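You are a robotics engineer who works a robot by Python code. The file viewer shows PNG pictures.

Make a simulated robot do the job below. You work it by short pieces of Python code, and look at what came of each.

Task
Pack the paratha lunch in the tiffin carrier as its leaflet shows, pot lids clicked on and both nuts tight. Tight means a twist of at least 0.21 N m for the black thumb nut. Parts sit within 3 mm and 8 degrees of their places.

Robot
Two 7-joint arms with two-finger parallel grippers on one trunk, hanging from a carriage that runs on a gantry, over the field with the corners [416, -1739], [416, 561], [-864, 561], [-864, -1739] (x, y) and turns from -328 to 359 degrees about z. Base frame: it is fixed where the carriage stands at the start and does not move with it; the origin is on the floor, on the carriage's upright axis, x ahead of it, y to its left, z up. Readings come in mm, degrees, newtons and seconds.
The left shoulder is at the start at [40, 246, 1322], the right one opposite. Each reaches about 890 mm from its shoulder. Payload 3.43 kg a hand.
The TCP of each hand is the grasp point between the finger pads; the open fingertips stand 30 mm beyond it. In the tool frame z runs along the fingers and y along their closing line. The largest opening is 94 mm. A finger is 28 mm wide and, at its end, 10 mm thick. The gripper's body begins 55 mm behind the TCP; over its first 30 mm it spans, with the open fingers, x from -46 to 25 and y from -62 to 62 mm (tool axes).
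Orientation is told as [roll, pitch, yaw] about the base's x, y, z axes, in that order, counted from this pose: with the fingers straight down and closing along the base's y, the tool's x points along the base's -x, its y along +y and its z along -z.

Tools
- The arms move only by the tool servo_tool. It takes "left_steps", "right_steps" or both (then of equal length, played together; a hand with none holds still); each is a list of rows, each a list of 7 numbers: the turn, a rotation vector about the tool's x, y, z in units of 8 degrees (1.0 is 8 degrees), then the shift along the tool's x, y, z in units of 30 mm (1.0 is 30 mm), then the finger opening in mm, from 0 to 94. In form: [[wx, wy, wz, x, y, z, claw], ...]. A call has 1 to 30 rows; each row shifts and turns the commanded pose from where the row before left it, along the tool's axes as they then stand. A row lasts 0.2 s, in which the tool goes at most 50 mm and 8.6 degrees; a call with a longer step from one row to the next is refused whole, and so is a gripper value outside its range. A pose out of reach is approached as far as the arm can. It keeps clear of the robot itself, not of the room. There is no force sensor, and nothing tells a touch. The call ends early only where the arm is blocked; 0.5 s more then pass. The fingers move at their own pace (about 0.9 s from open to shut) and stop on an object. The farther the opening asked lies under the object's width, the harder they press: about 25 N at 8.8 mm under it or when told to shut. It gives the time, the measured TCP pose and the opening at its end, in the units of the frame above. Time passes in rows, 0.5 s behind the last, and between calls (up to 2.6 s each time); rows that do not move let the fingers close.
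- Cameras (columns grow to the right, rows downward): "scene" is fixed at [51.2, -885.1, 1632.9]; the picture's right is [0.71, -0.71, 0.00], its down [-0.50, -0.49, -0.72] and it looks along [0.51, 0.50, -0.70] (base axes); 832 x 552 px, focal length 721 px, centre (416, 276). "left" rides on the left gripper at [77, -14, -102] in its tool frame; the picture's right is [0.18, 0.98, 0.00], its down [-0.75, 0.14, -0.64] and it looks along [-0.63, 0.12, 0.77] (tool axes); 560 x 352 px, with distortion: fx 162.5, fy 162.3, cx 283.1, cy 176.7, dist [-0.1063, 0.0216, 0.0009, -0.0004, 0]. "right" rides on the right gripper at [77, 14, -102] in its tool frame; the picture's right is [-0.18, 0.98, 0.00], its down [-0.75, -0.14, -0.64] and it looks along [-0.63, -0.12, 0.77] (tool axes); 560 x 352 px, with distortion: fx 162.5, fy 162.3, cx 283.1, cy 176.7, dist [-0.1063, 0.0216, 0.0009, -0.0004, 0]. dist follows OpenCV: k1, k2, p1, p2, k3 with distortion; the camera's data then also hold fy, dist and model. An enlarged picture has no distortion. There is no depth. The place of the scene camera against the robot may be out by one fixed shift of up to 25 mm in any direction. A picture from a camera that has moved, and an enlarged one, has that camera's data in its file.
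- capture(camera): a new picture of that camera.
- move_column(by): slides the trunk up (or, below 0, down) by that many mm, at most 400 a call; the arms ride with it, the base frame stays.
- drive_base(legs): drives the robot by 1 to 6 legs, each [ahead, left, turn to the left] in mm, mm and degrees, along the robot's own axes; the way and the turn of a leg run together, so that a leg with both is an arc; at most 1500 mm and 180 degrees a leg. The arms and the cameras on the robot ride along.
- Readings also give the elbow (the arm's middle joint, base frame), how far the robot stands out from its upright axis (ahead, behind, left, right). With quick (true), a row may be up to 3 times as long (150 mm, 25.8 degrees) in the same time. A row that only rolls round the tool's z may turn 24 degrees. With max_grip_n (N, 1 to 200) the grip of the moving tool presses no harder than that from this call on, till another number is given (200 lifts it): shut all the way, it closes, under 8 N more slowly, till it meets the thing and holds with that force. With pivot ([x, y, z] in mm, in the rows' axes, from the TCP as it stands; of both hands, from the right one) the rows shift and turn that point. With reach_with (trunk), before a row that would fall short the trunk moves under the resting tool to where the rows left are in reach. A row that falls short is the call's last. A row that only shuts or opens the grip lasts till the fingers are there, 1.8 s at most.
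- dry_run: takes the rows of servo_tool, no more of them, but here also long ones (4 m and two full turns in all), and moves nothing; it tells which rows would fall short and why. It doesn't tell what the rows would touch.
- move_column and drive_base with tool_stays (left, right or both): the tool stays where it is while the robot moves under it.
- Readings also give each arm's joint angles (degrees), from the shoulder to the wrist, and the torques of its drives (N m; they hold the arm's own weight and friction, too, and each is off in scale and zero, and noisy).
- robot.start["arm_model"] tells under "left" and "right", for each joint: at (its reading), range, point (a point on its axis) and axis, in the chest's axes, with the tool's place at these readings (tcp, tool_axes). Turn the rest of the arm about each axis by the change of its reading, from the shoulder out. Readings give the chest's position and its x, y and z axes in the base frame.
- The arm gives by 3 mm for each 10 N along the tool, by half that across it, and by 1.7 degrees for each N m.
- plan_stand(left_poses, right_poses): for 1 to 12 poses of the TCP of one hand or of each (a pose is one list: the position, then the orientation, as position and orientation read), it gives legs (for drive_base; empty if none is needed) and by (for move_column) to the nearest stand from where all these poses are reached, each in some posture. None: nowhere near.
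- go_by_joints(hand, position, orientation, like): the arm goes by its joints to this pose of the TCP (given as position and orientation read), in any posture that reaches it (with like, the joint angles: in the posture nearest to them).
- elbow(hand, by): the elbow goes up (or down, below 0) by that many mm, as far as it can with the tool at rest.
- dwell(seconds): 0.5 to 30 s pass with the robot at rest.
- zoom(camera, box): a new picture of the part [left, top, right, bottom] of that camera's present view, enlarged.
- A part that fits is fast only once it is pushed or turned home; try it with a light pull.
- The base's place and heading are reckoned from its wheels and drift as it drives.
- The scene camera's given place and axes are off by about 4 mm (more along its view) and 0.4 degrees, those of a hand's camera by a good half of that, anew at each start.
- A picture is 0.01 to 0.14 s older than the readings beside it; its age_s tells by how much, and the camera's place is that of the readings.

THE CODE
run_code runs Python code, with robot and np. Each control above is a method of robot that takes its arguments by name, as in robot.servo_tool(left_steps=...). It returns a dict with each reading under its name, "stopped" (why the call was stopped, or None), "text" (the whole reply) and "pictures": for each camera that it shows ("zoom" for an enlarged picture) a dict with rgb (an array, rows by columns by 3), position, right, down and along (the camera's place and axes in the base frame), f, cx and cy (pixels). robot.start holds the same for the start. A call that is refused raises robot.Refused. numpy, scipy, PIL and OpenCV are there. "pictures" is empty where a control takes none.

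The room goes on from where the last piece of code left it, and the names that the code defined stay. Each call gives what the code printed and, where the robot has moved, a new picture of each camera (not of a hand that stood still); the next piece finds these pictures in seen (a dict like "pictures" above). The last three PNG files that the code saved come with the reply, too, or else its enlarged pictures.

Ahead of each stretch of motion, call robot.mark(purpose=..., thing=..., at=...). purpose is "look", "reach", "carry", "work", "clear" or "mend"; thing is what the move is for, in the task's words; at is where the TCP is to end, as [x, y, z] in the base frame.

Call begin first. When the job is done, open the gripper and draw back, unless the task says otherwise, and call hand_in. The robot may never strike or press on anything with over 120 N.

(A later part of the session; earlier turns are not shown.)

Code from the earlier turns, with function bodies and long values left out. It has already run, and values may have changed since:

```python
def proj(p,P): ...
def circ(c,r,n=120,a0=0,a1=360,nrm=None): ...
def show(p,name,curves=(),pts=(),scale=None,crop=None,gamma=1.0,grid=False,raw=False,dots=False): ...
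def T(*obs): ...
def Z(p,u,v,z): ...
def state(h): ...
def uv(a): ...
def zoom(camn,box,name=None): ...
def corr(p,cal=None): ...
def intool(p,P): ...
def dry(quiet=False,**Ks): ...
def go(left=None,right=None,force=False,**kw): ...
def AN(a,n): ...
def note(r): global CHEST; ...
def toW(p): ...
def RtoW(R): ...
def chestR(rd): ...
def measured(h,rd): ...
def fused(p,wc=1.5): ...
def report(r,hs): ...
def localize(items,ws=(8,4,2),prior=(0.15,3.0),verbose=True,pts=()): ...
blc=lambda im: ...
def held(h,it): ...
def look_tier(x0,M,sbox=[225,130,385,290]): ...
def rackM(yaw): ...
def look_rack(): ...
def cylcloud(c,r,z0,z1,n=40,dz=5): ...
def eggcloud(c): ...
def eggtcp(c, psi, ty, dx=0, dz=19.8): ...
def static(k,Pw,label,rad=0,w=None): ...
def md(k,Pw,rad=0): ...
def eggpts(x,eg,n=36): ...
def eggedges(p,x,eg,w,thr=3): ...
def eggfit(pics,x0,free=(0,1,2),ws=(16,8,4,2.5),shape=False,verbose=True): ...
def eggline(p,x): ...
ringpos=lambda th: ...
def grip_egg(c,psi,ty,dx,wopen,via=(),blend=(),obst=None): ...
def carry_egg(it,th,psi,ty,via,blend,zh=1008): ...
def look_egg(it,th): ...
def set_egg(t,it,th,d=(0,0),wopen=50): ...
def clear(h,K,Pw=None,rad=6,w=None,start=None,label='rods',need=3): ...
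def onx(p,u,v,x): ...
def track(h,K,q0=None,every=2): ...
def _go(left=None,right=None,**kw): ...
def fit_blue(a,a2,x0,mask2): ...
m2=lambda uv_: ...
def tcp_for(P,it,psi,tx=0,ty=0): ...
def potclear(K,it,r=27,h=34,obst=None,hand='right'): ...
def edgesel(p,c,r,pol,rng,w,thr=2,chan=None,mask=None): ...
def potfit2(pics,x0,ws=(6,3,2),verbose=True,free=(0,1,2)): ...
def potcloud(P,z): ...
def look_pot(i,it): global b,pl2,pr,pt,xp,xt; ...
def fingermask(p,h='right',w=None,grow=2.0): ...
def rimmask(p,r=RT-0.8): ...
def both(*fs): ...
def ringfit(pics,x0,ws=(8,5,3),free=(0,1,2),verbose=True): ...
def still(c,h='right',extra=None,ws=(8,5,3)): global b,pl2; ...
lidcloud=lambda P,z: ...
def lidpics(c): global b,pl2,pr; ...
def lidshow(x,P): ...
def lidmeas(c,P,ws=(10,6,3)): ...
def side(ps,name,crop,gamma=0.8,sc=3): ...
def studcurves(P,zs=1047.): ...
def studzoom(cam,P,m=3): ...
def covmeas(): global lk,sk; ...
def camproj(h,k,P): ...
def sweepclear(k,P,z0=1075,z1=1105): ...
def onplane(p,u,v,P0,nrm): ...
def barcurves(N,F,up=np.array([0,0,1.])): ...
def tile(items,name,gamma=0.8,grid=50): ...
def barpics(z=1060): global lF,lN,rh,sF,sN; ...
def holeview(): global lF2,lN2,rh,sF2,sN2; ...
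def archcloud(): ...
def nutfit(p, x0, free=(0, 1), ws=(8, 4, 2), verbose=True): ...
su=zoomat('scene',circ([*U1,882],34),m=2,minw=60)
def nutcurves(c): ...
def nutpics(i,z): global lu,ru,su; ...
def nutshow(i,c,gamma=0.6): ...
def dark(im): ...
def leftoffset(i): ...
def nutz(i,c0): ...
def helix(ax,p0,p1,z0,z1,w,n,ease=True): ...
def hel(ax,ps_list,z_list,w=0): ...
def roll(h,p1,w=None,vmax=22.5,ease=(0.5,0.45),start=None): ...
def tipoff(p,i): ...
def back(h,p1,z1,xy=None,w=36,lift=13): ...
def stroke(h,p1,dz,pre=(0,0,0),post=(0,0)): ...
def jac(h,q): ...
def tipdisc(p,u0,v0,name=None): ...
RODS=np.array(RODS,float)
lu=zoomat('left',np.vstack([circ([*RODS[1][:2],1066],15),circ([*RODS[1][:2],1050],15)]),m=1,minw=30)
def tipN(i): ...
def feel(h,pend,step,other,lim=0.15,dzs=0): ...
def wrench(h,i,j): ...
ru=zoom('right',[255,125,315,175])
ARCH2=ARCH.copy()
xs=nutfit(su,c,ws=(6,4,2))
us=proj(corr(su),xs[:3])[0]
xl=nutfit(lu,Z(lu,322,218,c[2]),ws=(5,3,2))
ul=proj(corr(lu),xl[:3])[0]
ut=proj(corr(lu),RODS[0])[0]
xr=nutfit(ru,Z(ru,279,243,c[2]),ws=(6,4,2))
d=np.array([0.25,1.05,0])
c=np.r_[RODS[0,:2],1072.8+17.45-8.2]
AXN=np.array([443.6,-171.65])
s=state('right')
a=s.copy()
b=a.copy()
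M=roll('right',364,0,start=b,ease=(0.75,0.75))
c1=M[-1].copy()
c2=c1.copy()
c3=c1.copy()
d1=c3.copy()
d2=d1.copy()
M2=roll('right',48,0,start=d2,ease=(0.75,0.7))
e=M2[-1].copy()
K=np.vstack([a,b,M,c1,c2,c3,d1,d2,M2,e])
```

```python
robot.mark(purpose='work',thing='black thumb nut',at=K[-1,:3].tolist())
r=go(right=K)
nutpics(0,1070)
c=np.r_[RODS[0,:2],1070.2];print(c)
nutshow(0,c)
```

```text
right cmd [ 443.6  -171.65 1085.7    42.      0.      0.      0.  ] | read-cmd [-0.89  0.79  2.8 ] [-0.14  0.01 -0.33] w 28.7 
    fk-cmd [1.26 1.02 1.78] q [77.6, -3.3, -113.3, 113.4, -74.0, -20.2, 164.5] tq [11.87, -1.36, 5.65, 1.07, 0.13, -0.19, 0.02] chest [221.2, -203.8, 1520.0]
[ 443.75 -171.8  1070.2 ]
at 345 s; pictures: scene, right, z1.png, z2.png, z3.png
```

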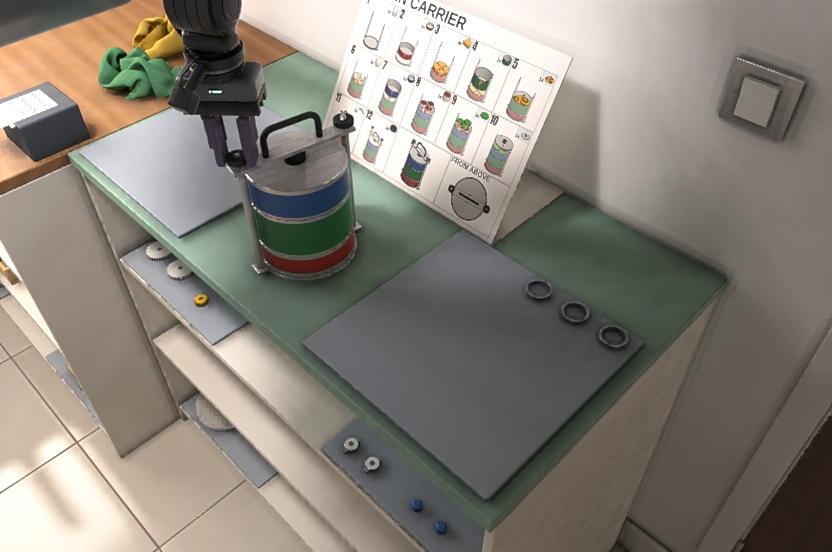

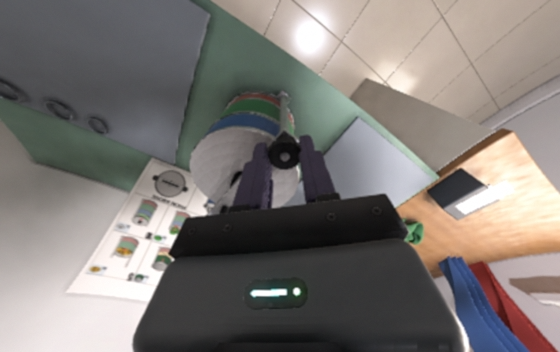

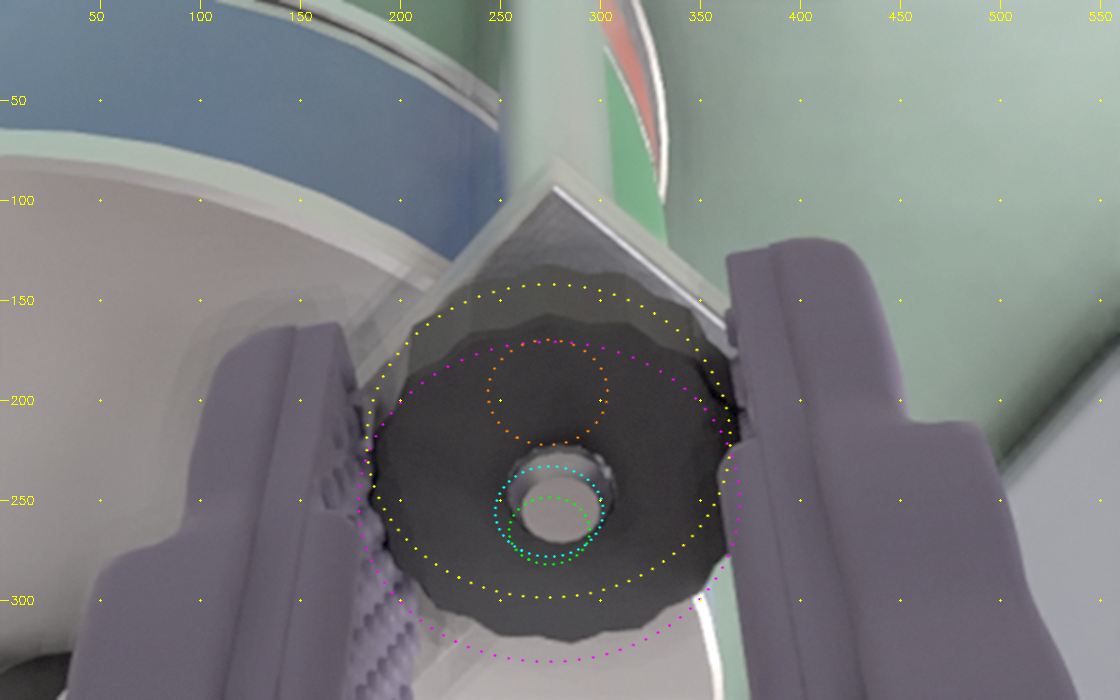

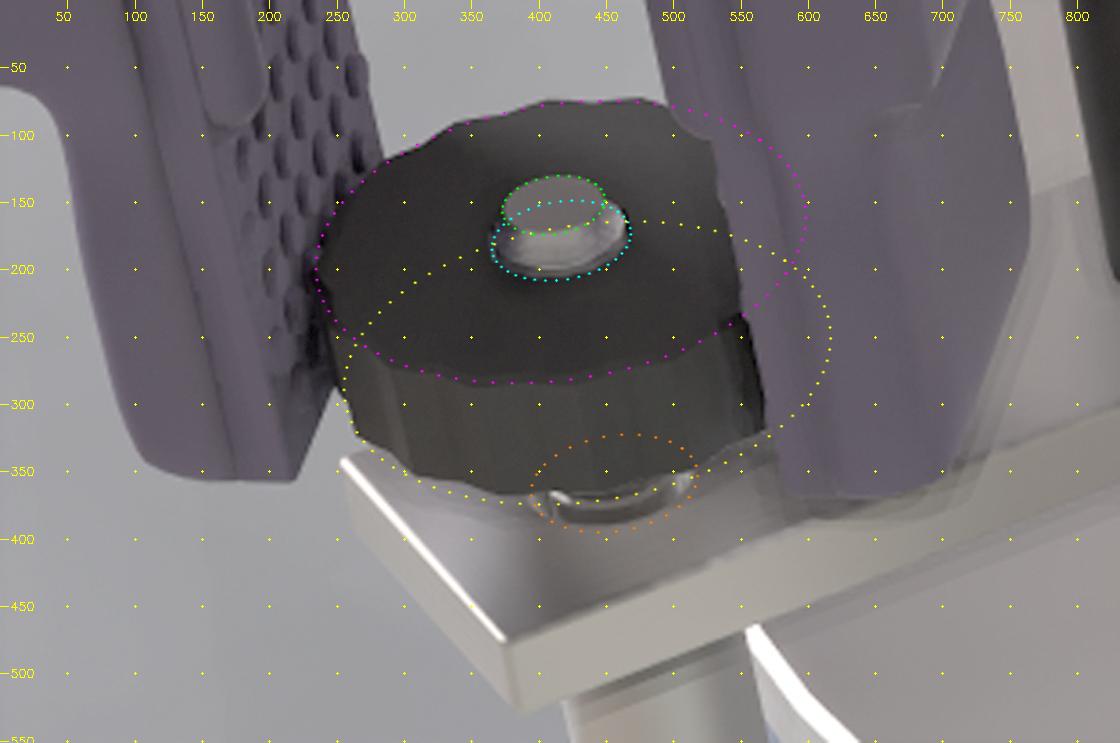

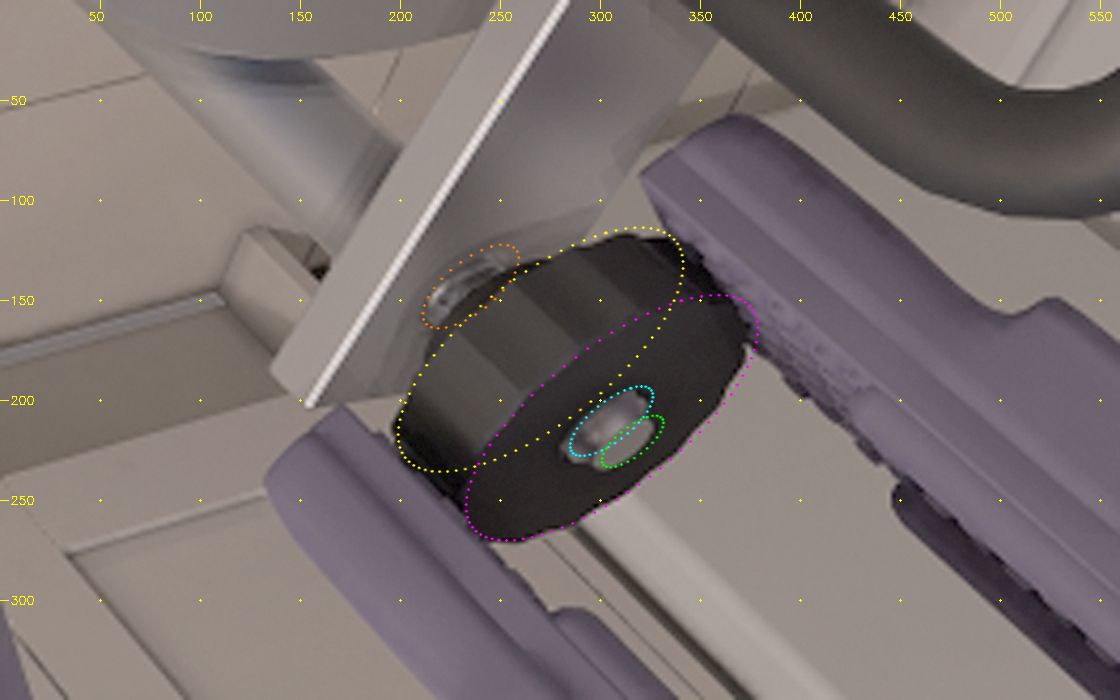

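```python
K=back('right',372,1086.2,xy=AXN)
clear('right',K,ARCH2,5,label='arch',need=2)
robot.mark(purpose='work',thing='black thumb nut',at=K[-1,:3].tolist())
r=go(right=K)
ru=zoom('right',[255,115,315,175]);c=np.r_[RODS[0][:2],1070.3]
show(ru,'z1.png',nutcurves(c)+[circ(RODS[0],3.1,30)],dots=True,grid=50,gamma=0.6)
```

```text
clearance to arch [('tip', (3.1, 14)), ('finger', (6.0, 0)), ('slide', (45.5, 0))]
right cmd [ 443.6  -171.65 1086.2   372.      0.      0.     36.  ] | read-cmd [-1.19  2.49  0.7 ] [ 0.12 -0.08  0.27] w 35.8 
    fk-cmd [0.24 0.9  1.28] q [93.3, -12.4, -126.0, 115.8, -54.8, -12.2, -159.0] tq [13.7, 0.66, 5.89, 1.06, -0.16, 0.14, 0.05] chest [221.1, -204.2, 1519.8]
at 349 s; pictures: scene, right, z1.png
```

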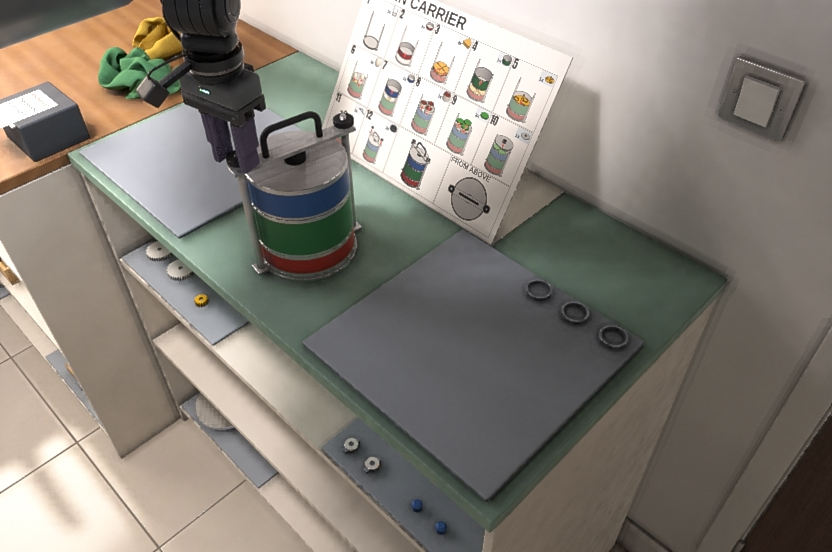

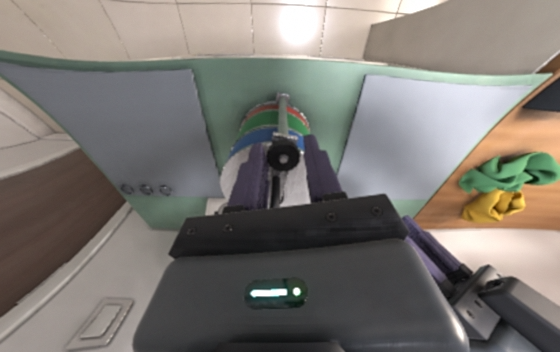

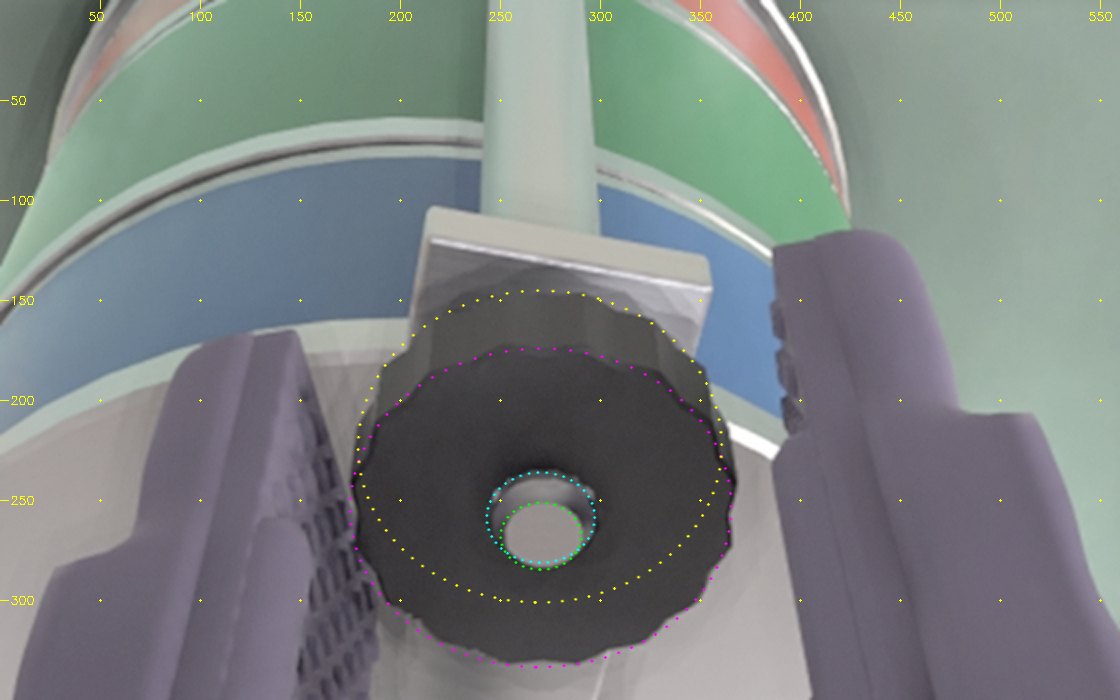

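```python
K=stroke('right',42,-1.1,pre=(1.4,-1.1,0),post=(-0.8,0.6))
robot.mark(purpose='work',thing='black thumb nut',at=K[-1,:3].tolist())
r=go(right=K)
nutpics(0,1070)
c=np.r_[RODS[0,:2],1069.15];print(c)
nutshow(0,c)
```

```text
right cmd [ 444.2  -172.15 1085.1    42.      0.      0.      0.  ] | read-cmd [0.71 0.99 0.1 ] [ 0.07  0.07 -0.03] w 29.0 
    fk-cmd [ 1.11  0.37 -0.04] q [78.8, -3.6, -114.4, 113.7, -72.5, -19.6, 164.4] tq [13.13, -0.84, 6.62, 2.2, -0.15, 0.04, 0.08] chest [221.3, -203.8, 1518.0]
[ 443.75 -171.8  1069.15]
at 354 s; pictures: scene, right, z1.png, z2.png, z3.png
```

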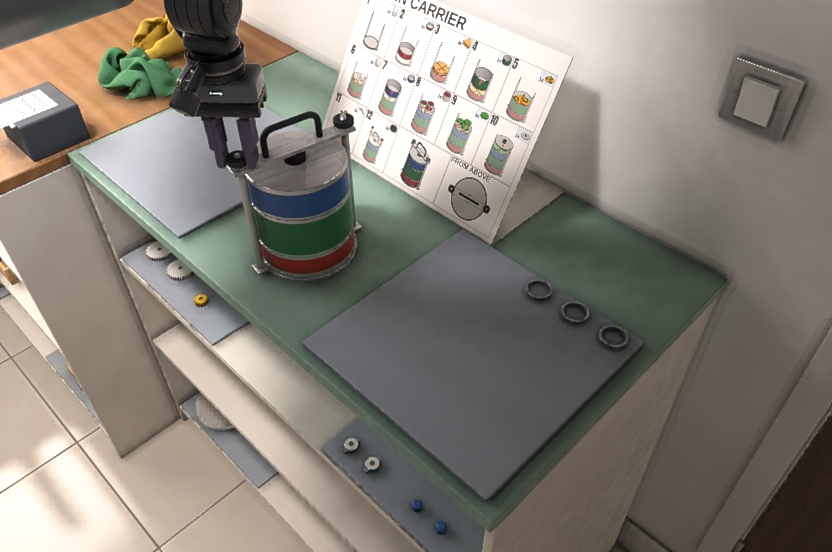

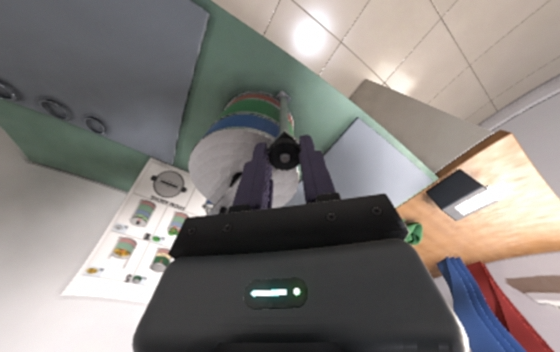

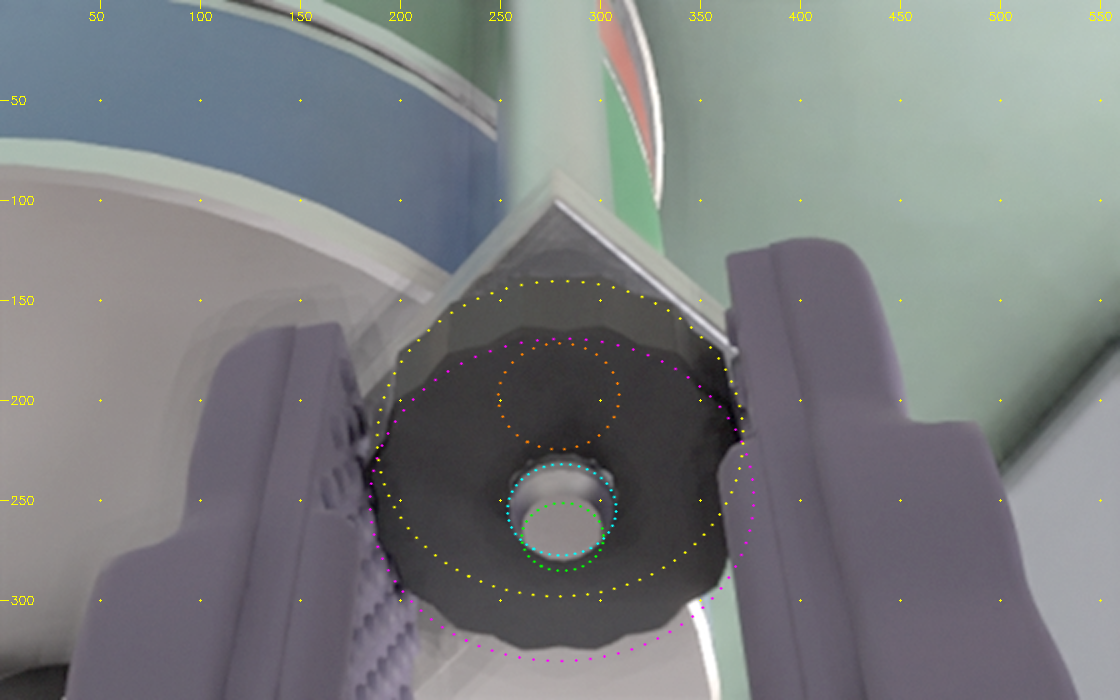

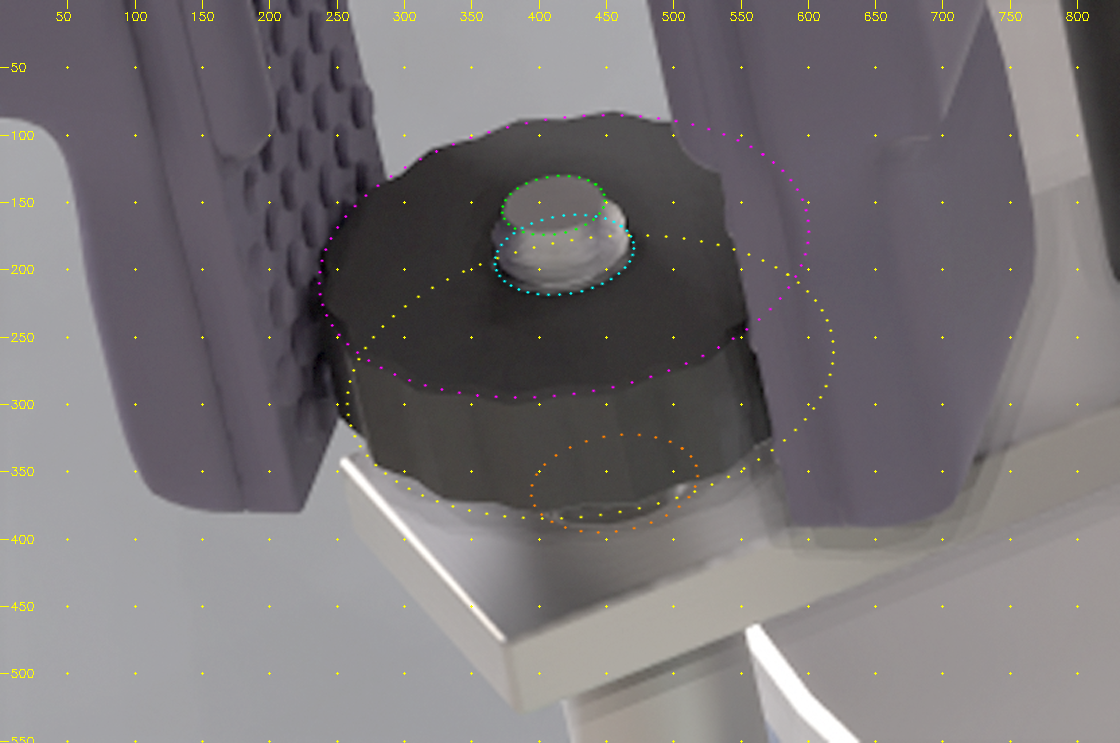

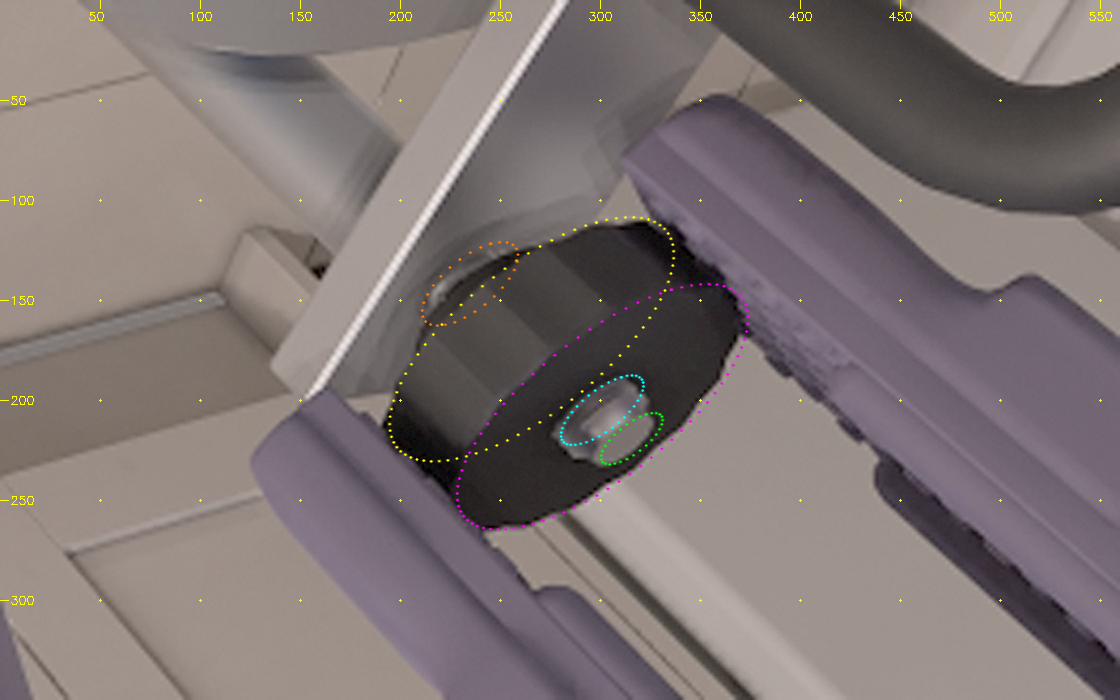

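```python
def backN(z1,end=(445.0,-172.75)):
    K=back('right',372,z1,xy=AXN);K[-2,:2]=0.3*AXN+0.7*np.array(end);K[-1,:2]=end
    clear('right',K,ARCH2,5,label='arch',need=1.5)
    robot.mark(purpose='work',thing='black thumb nut',at=K[-1,:3].tolist())
    return go(right=K)
r=backN(1085.7)
ru=zoom('right',[255,115,315,175]);c=np.r_[RODS[0][:2],1069.15]
show(ru,'z1.png',nutcurves(c)+[circ(RODS[0],3.1,30)],dots=True,grid=50,gamma=0.6)
```

```text
clearance to arch [('tip', (3.1, 14)), ('finger', (5.8, 0)), ('slide', (44.8, 0))]
right cmd [ 445.   -172.75 1085.7   372.      0.      0.     36.  ] | read-cmd [-0.09 -0.71  0.8 ] [ 0.18  0.14 -0.23] w 35.7 
    fk-cmd [-0.26 -0.64 -0.01] q [94.3, -12.4, -126.8, 116.2, -53.5, -11.8, -158.6] tq [13.5, 1.19, 5.57, 1.04, -0.11, 0.08, 0.03] chest [220.1, -203.7, 1517.7]
at 359 s; pictures: scene, right, z1.png
```

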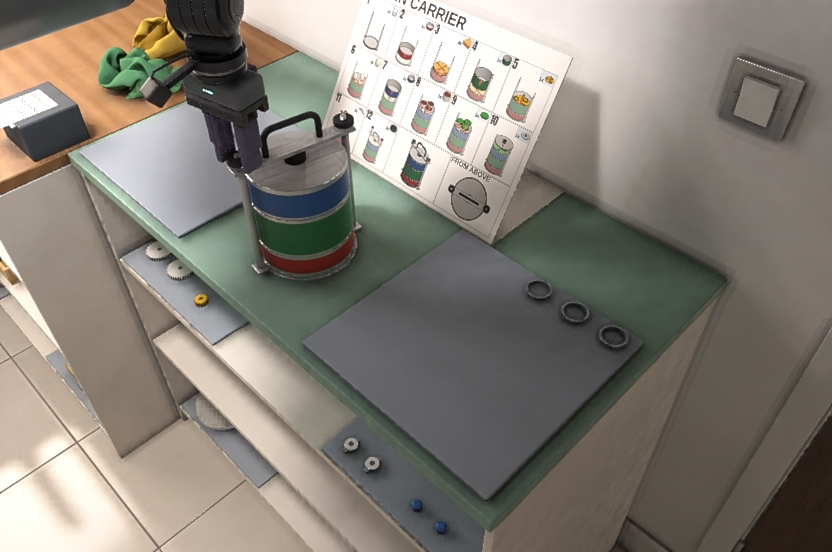

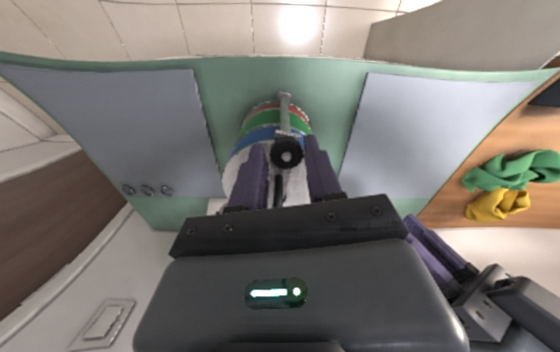

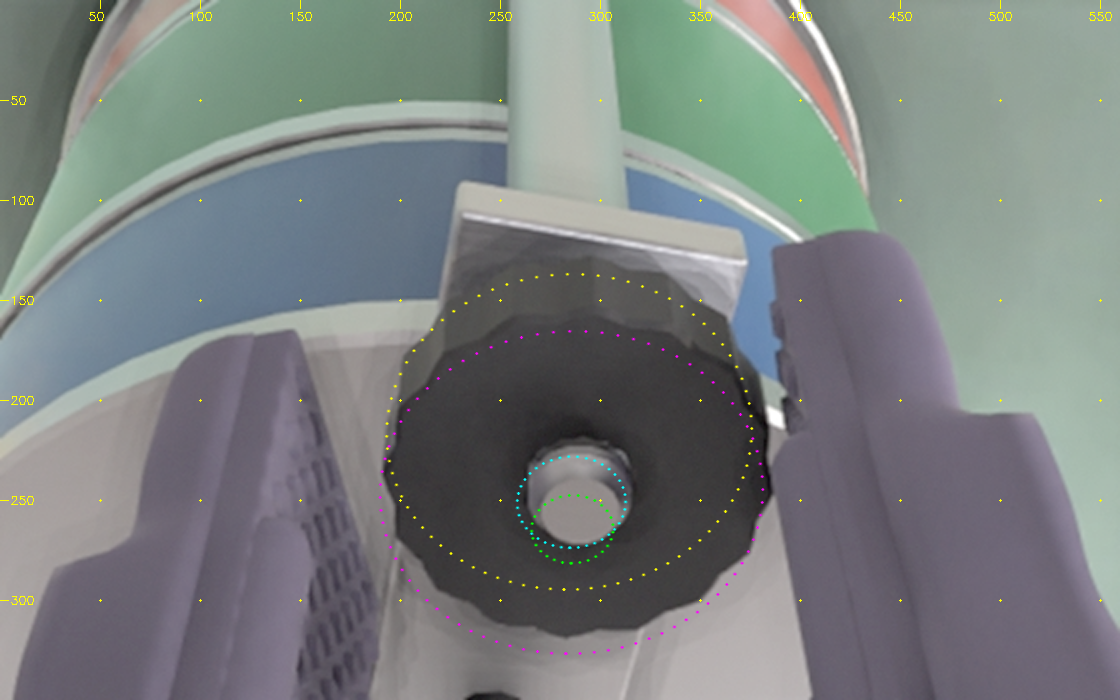

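```python
K=stroke('right',42,-1.1,pre=(-1.2,1.0,0),post=(0.2,-0.2))
robot.mark(purpose='work',thing='black thumb nut',at=K[-1,:3].tolist())
r=go(right=K)
nutpics(0,1070)
c=np.r_[RODS[0,:2],1068.0];print(c)
nutshow(0,c)
```

```text
right cmd [ 444.   -171.95 1084.6    42.      0.      0.      0.  ] | read-cmd [-0.89  0.59  1.2 ] [ 0.21 -0.08 -0.03] w 29.3 
    fk-cmd [1.67 1.53 0.21] q [79.7, -4.0, -115.3, 113.8, -71.2, -19.2, 164.9] tq [12.22, -1.11, 6.29, 2.58, -0.35, 0.38, 0.05] chest [221.5, -202.7, 1518.4]
[ 443.75 -171.8  1068.  ]
at 364 s; pictures: scene, right, z1.png, z2.png, z3.png
```

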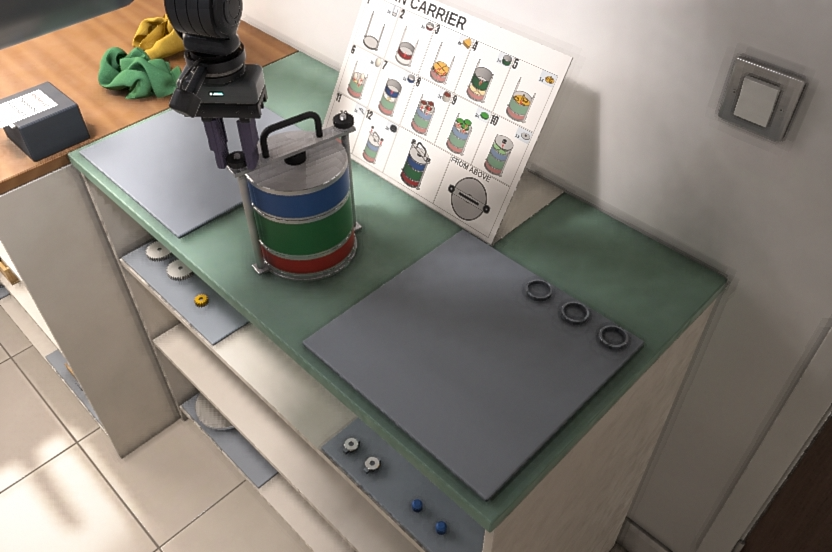

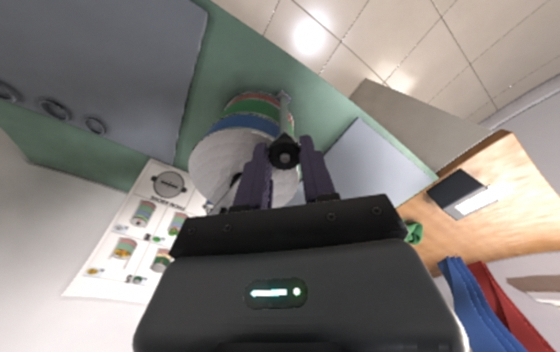

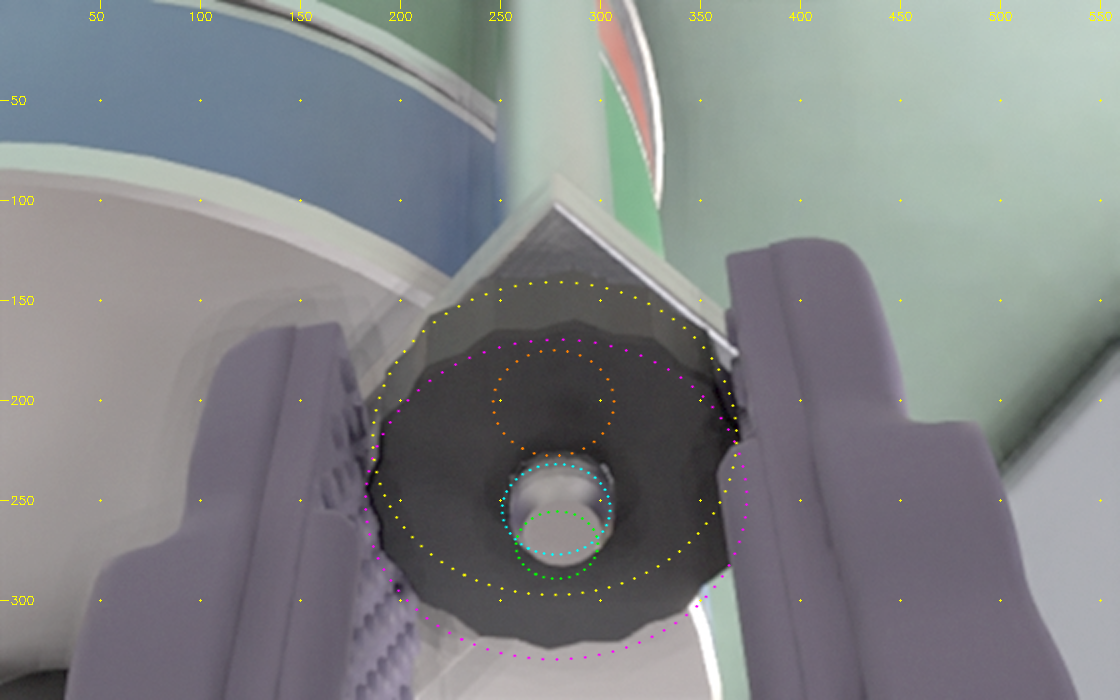

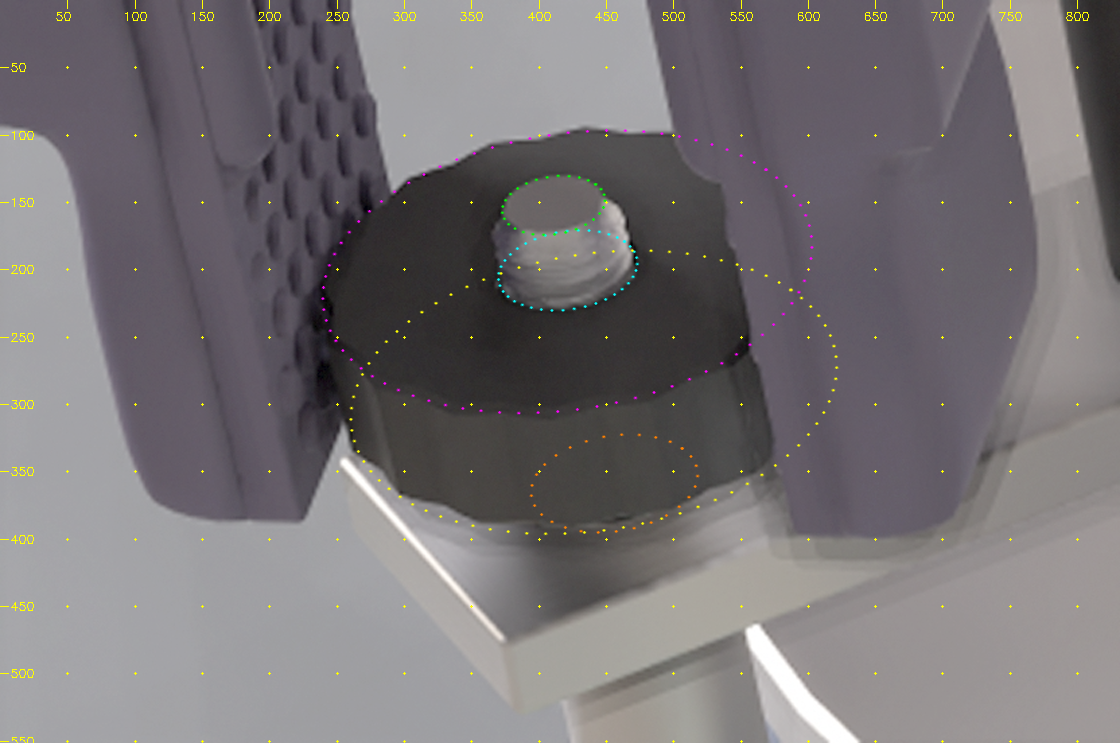

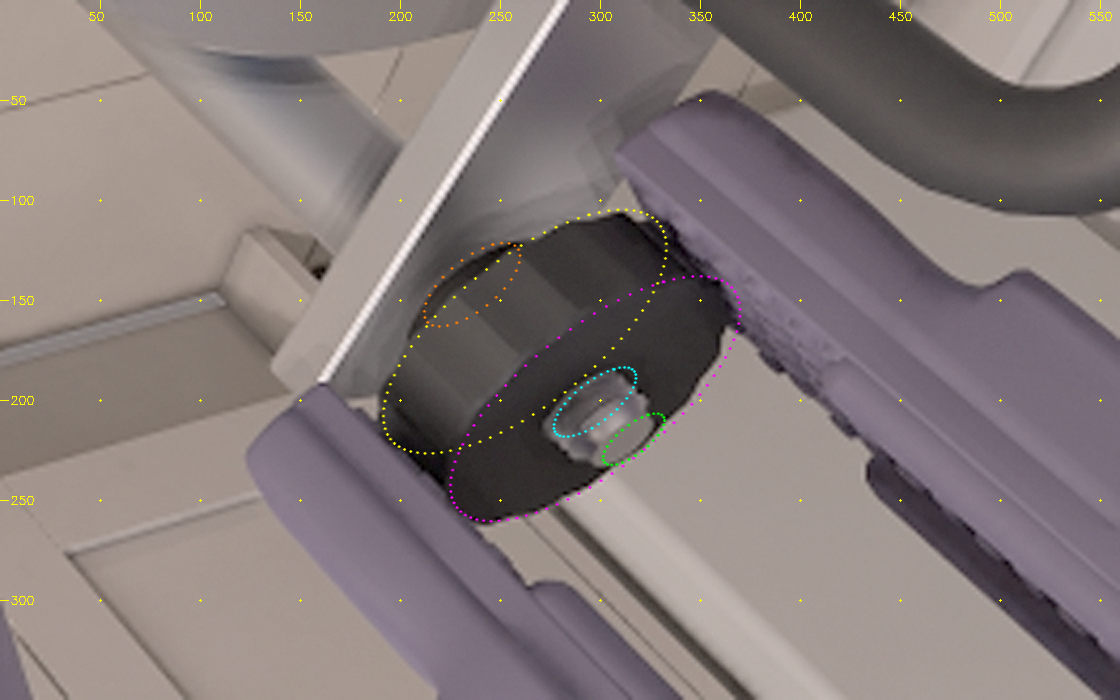

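```python
r=backN(1085.0,end=(444.2,-172.1))
ru=zoom('right',[255,115,315,175]);c=np.r_[RODS[0][:2],1068.0]
show(ru,'z1.png',nutcurves(c)+[circ(RODS[0],3.1,30)],dots=True,grid=50,gamma=0.6)
```

```text
clearance to arch [('tip', (3.1, 14)), ('finger', (5.6, 13)), ('slide', (44.4, 0))]
right cmd [ 444.2 -172.1 1085.   372.     0.     0.    36. ] | read-cmd [0.21 0.14 0.4 ] [-0.13 -0.33 -0.13] w 36.0 
    fk-cmd [ 0.43  1.33 -0.6 ] q [92.1, -12.0, -126.2, 115.1, -55.3, -13.0, -159.6] tq [13.81, 0.95, 6.09, 0.9, -0.07, 0.07, 0.07] chest [220.3, -203.3, 1521.9]
at 369 s; pictures: scene, right, z1.png
```

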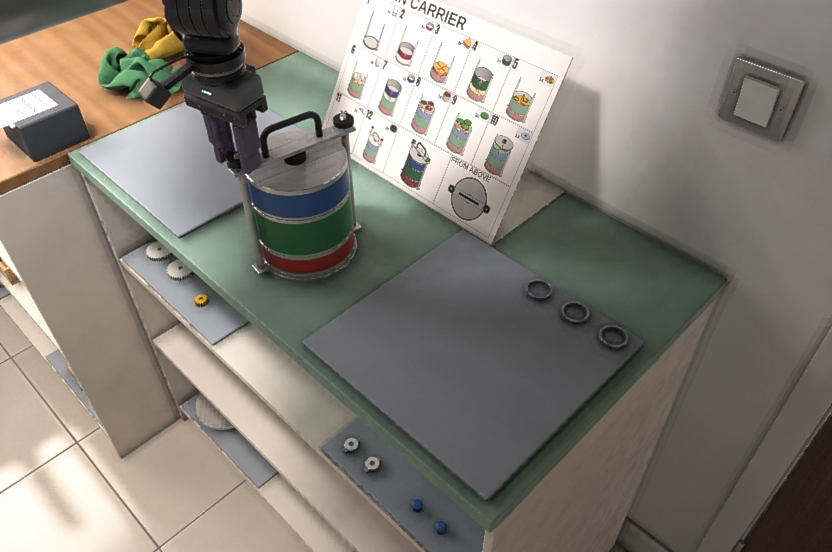

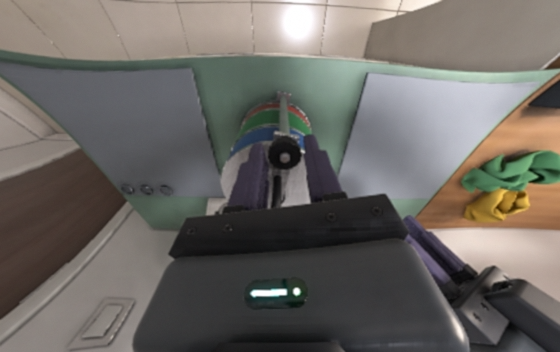

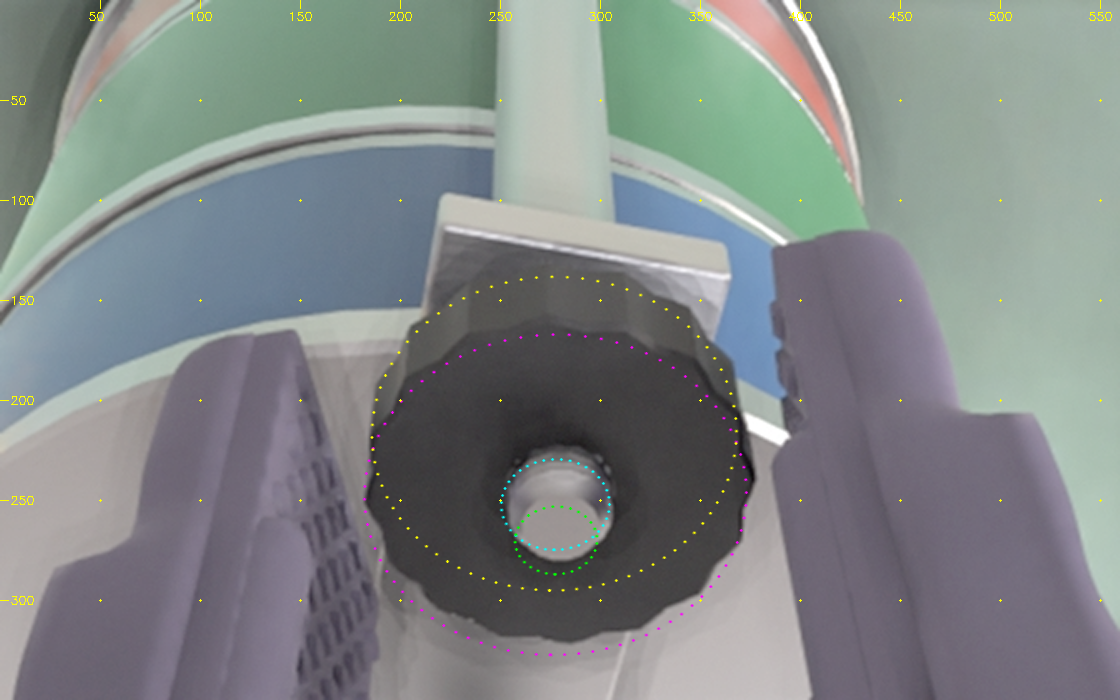

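```python
K=stroke('right',42,-1.1,post=(-0.1,0))
robot.mark(purpose='work',thing='black thumb nut',at=K[-1,:3].tolist())
r=go(right=K)
nutpics(0,1070)
c=np.r_[RODS[0,:2],1066.85];print(c)
nutshow(0,c)
```

```text
right cmd [ 444.1 -172.1 1083.9   42.     0.     0.     0. ] | read-cmd [-0.09  0.64  1.2 ] [ 0.19 -0.36 -0.43] w 28.9 
    fk-cmd [0.42 1.75 0.52] q [77.9, -3.4, -114.0, 113.5, -73.2, -20.6, 164.7] tq [12.53, -1.44, 6.42, 2.43, -0.46, 0.3, 0.04] chest [220.5, -203.2, 1518.9]
[ 443.75 -171.8  1066.85]
at 373 s; pictures: scene, right, z1.png, z2.png, z3.png
```

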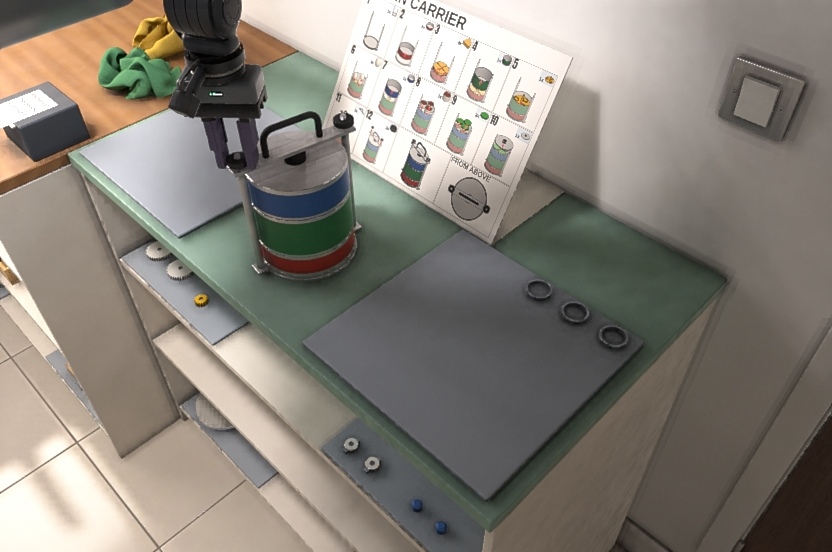

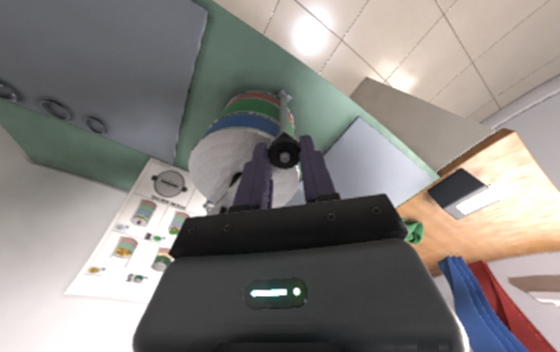

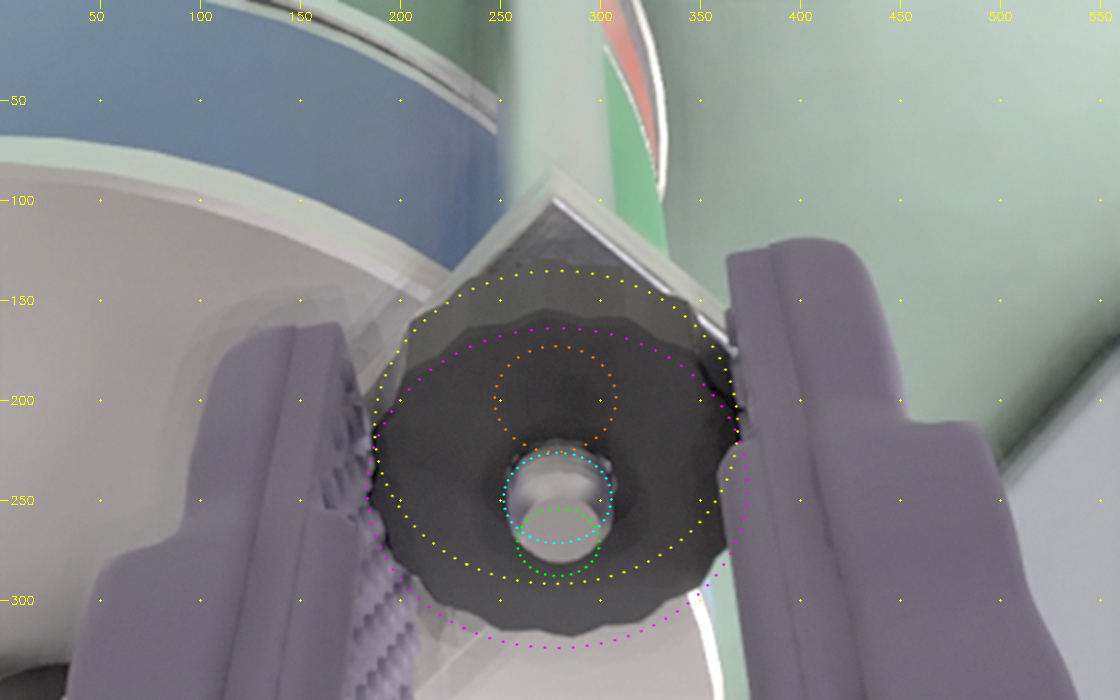

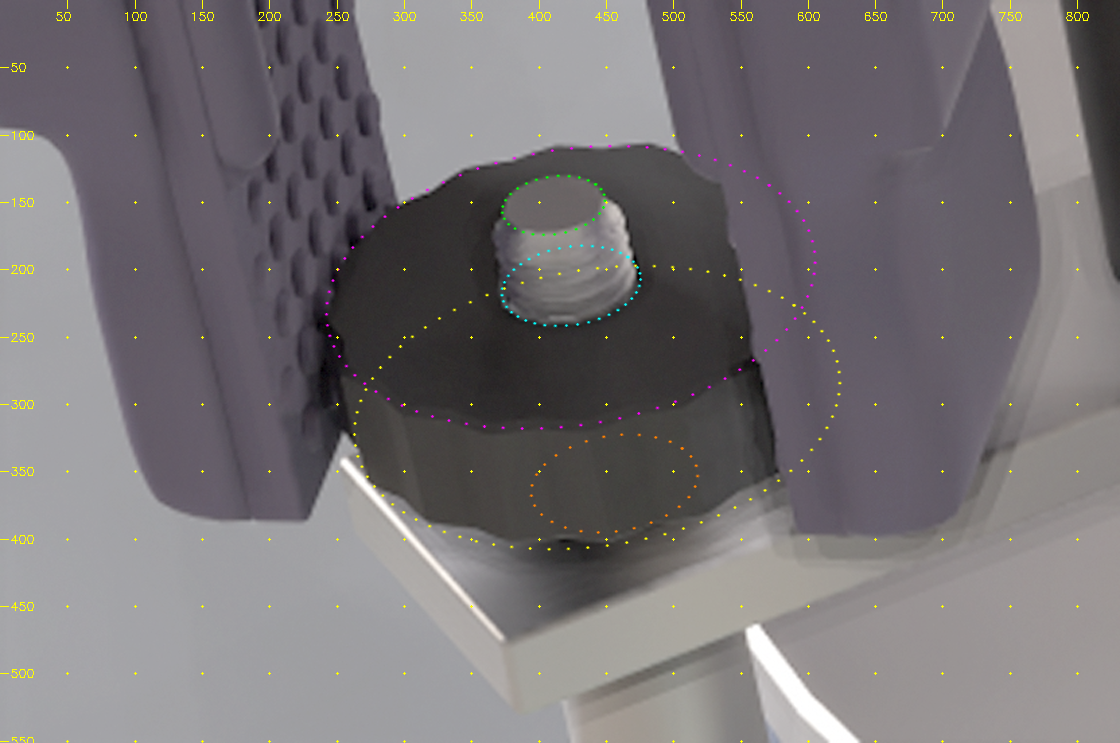

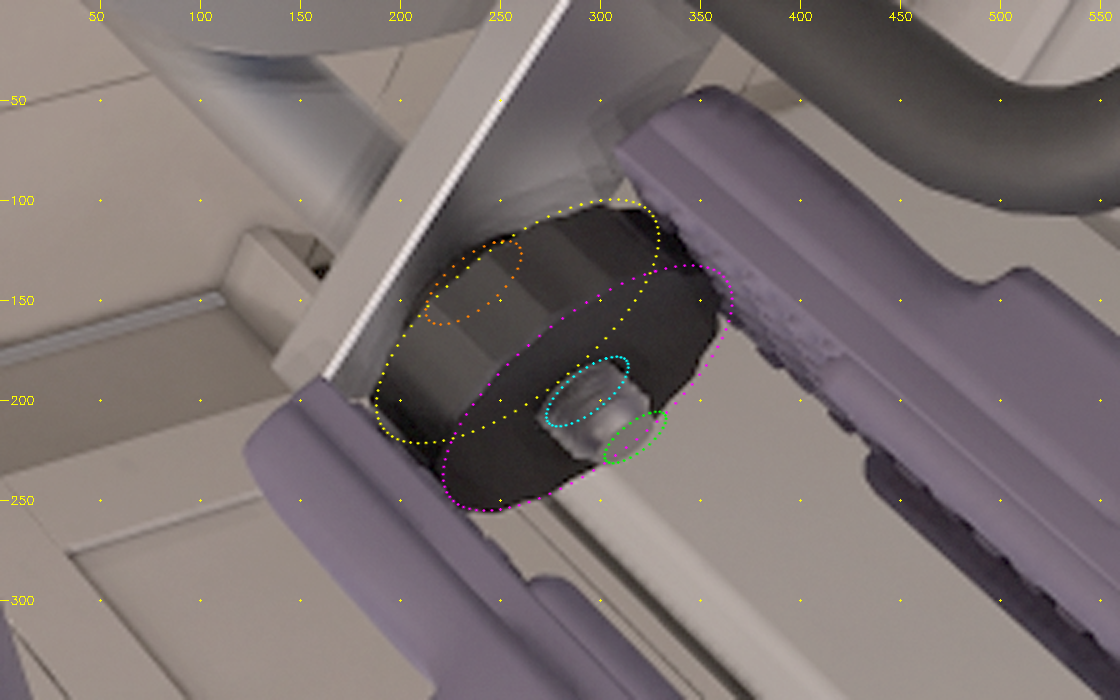

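```python
suN4=su;ruN4=ru
r=backN(1084.2,end=(444.2,-172.1))
ru=zoom('right',[255,115,315,175]);c=np.r_[RODS[0][:2],1066.85]
show(ru,'z1.png',nutcurves(c)+[circ(RODS[0],3.1,30)],dots=True,grid=50,gamma=0.6)
print(tipN(1))
```

```text
clearance to arch [('tip', (3.1, 14)), ('finger', (5.0, 13)), ('slide', (43.7, 0))]
right cmd [ 444.2 -172.1 1084.2  372.     0.     0.    36. ] | read-cmd [-0.19  1.44  0.3 ] [ 0.12 -0.08  0.17] w 35.7 
    fk-cmd [-0.15  1.49 -1.27] q [93.7, -13.1, -127.2, 115.4, -53.4, -12.1, -159.0] tq [13.07, 0.55, 6.17, 0.5, -0.04, 0.01, 0.08] chest [220.4, -203.4, 1519.4]
[ 0.22 -1.11]
at 378 s; pictures: scene, right, z1.png
```

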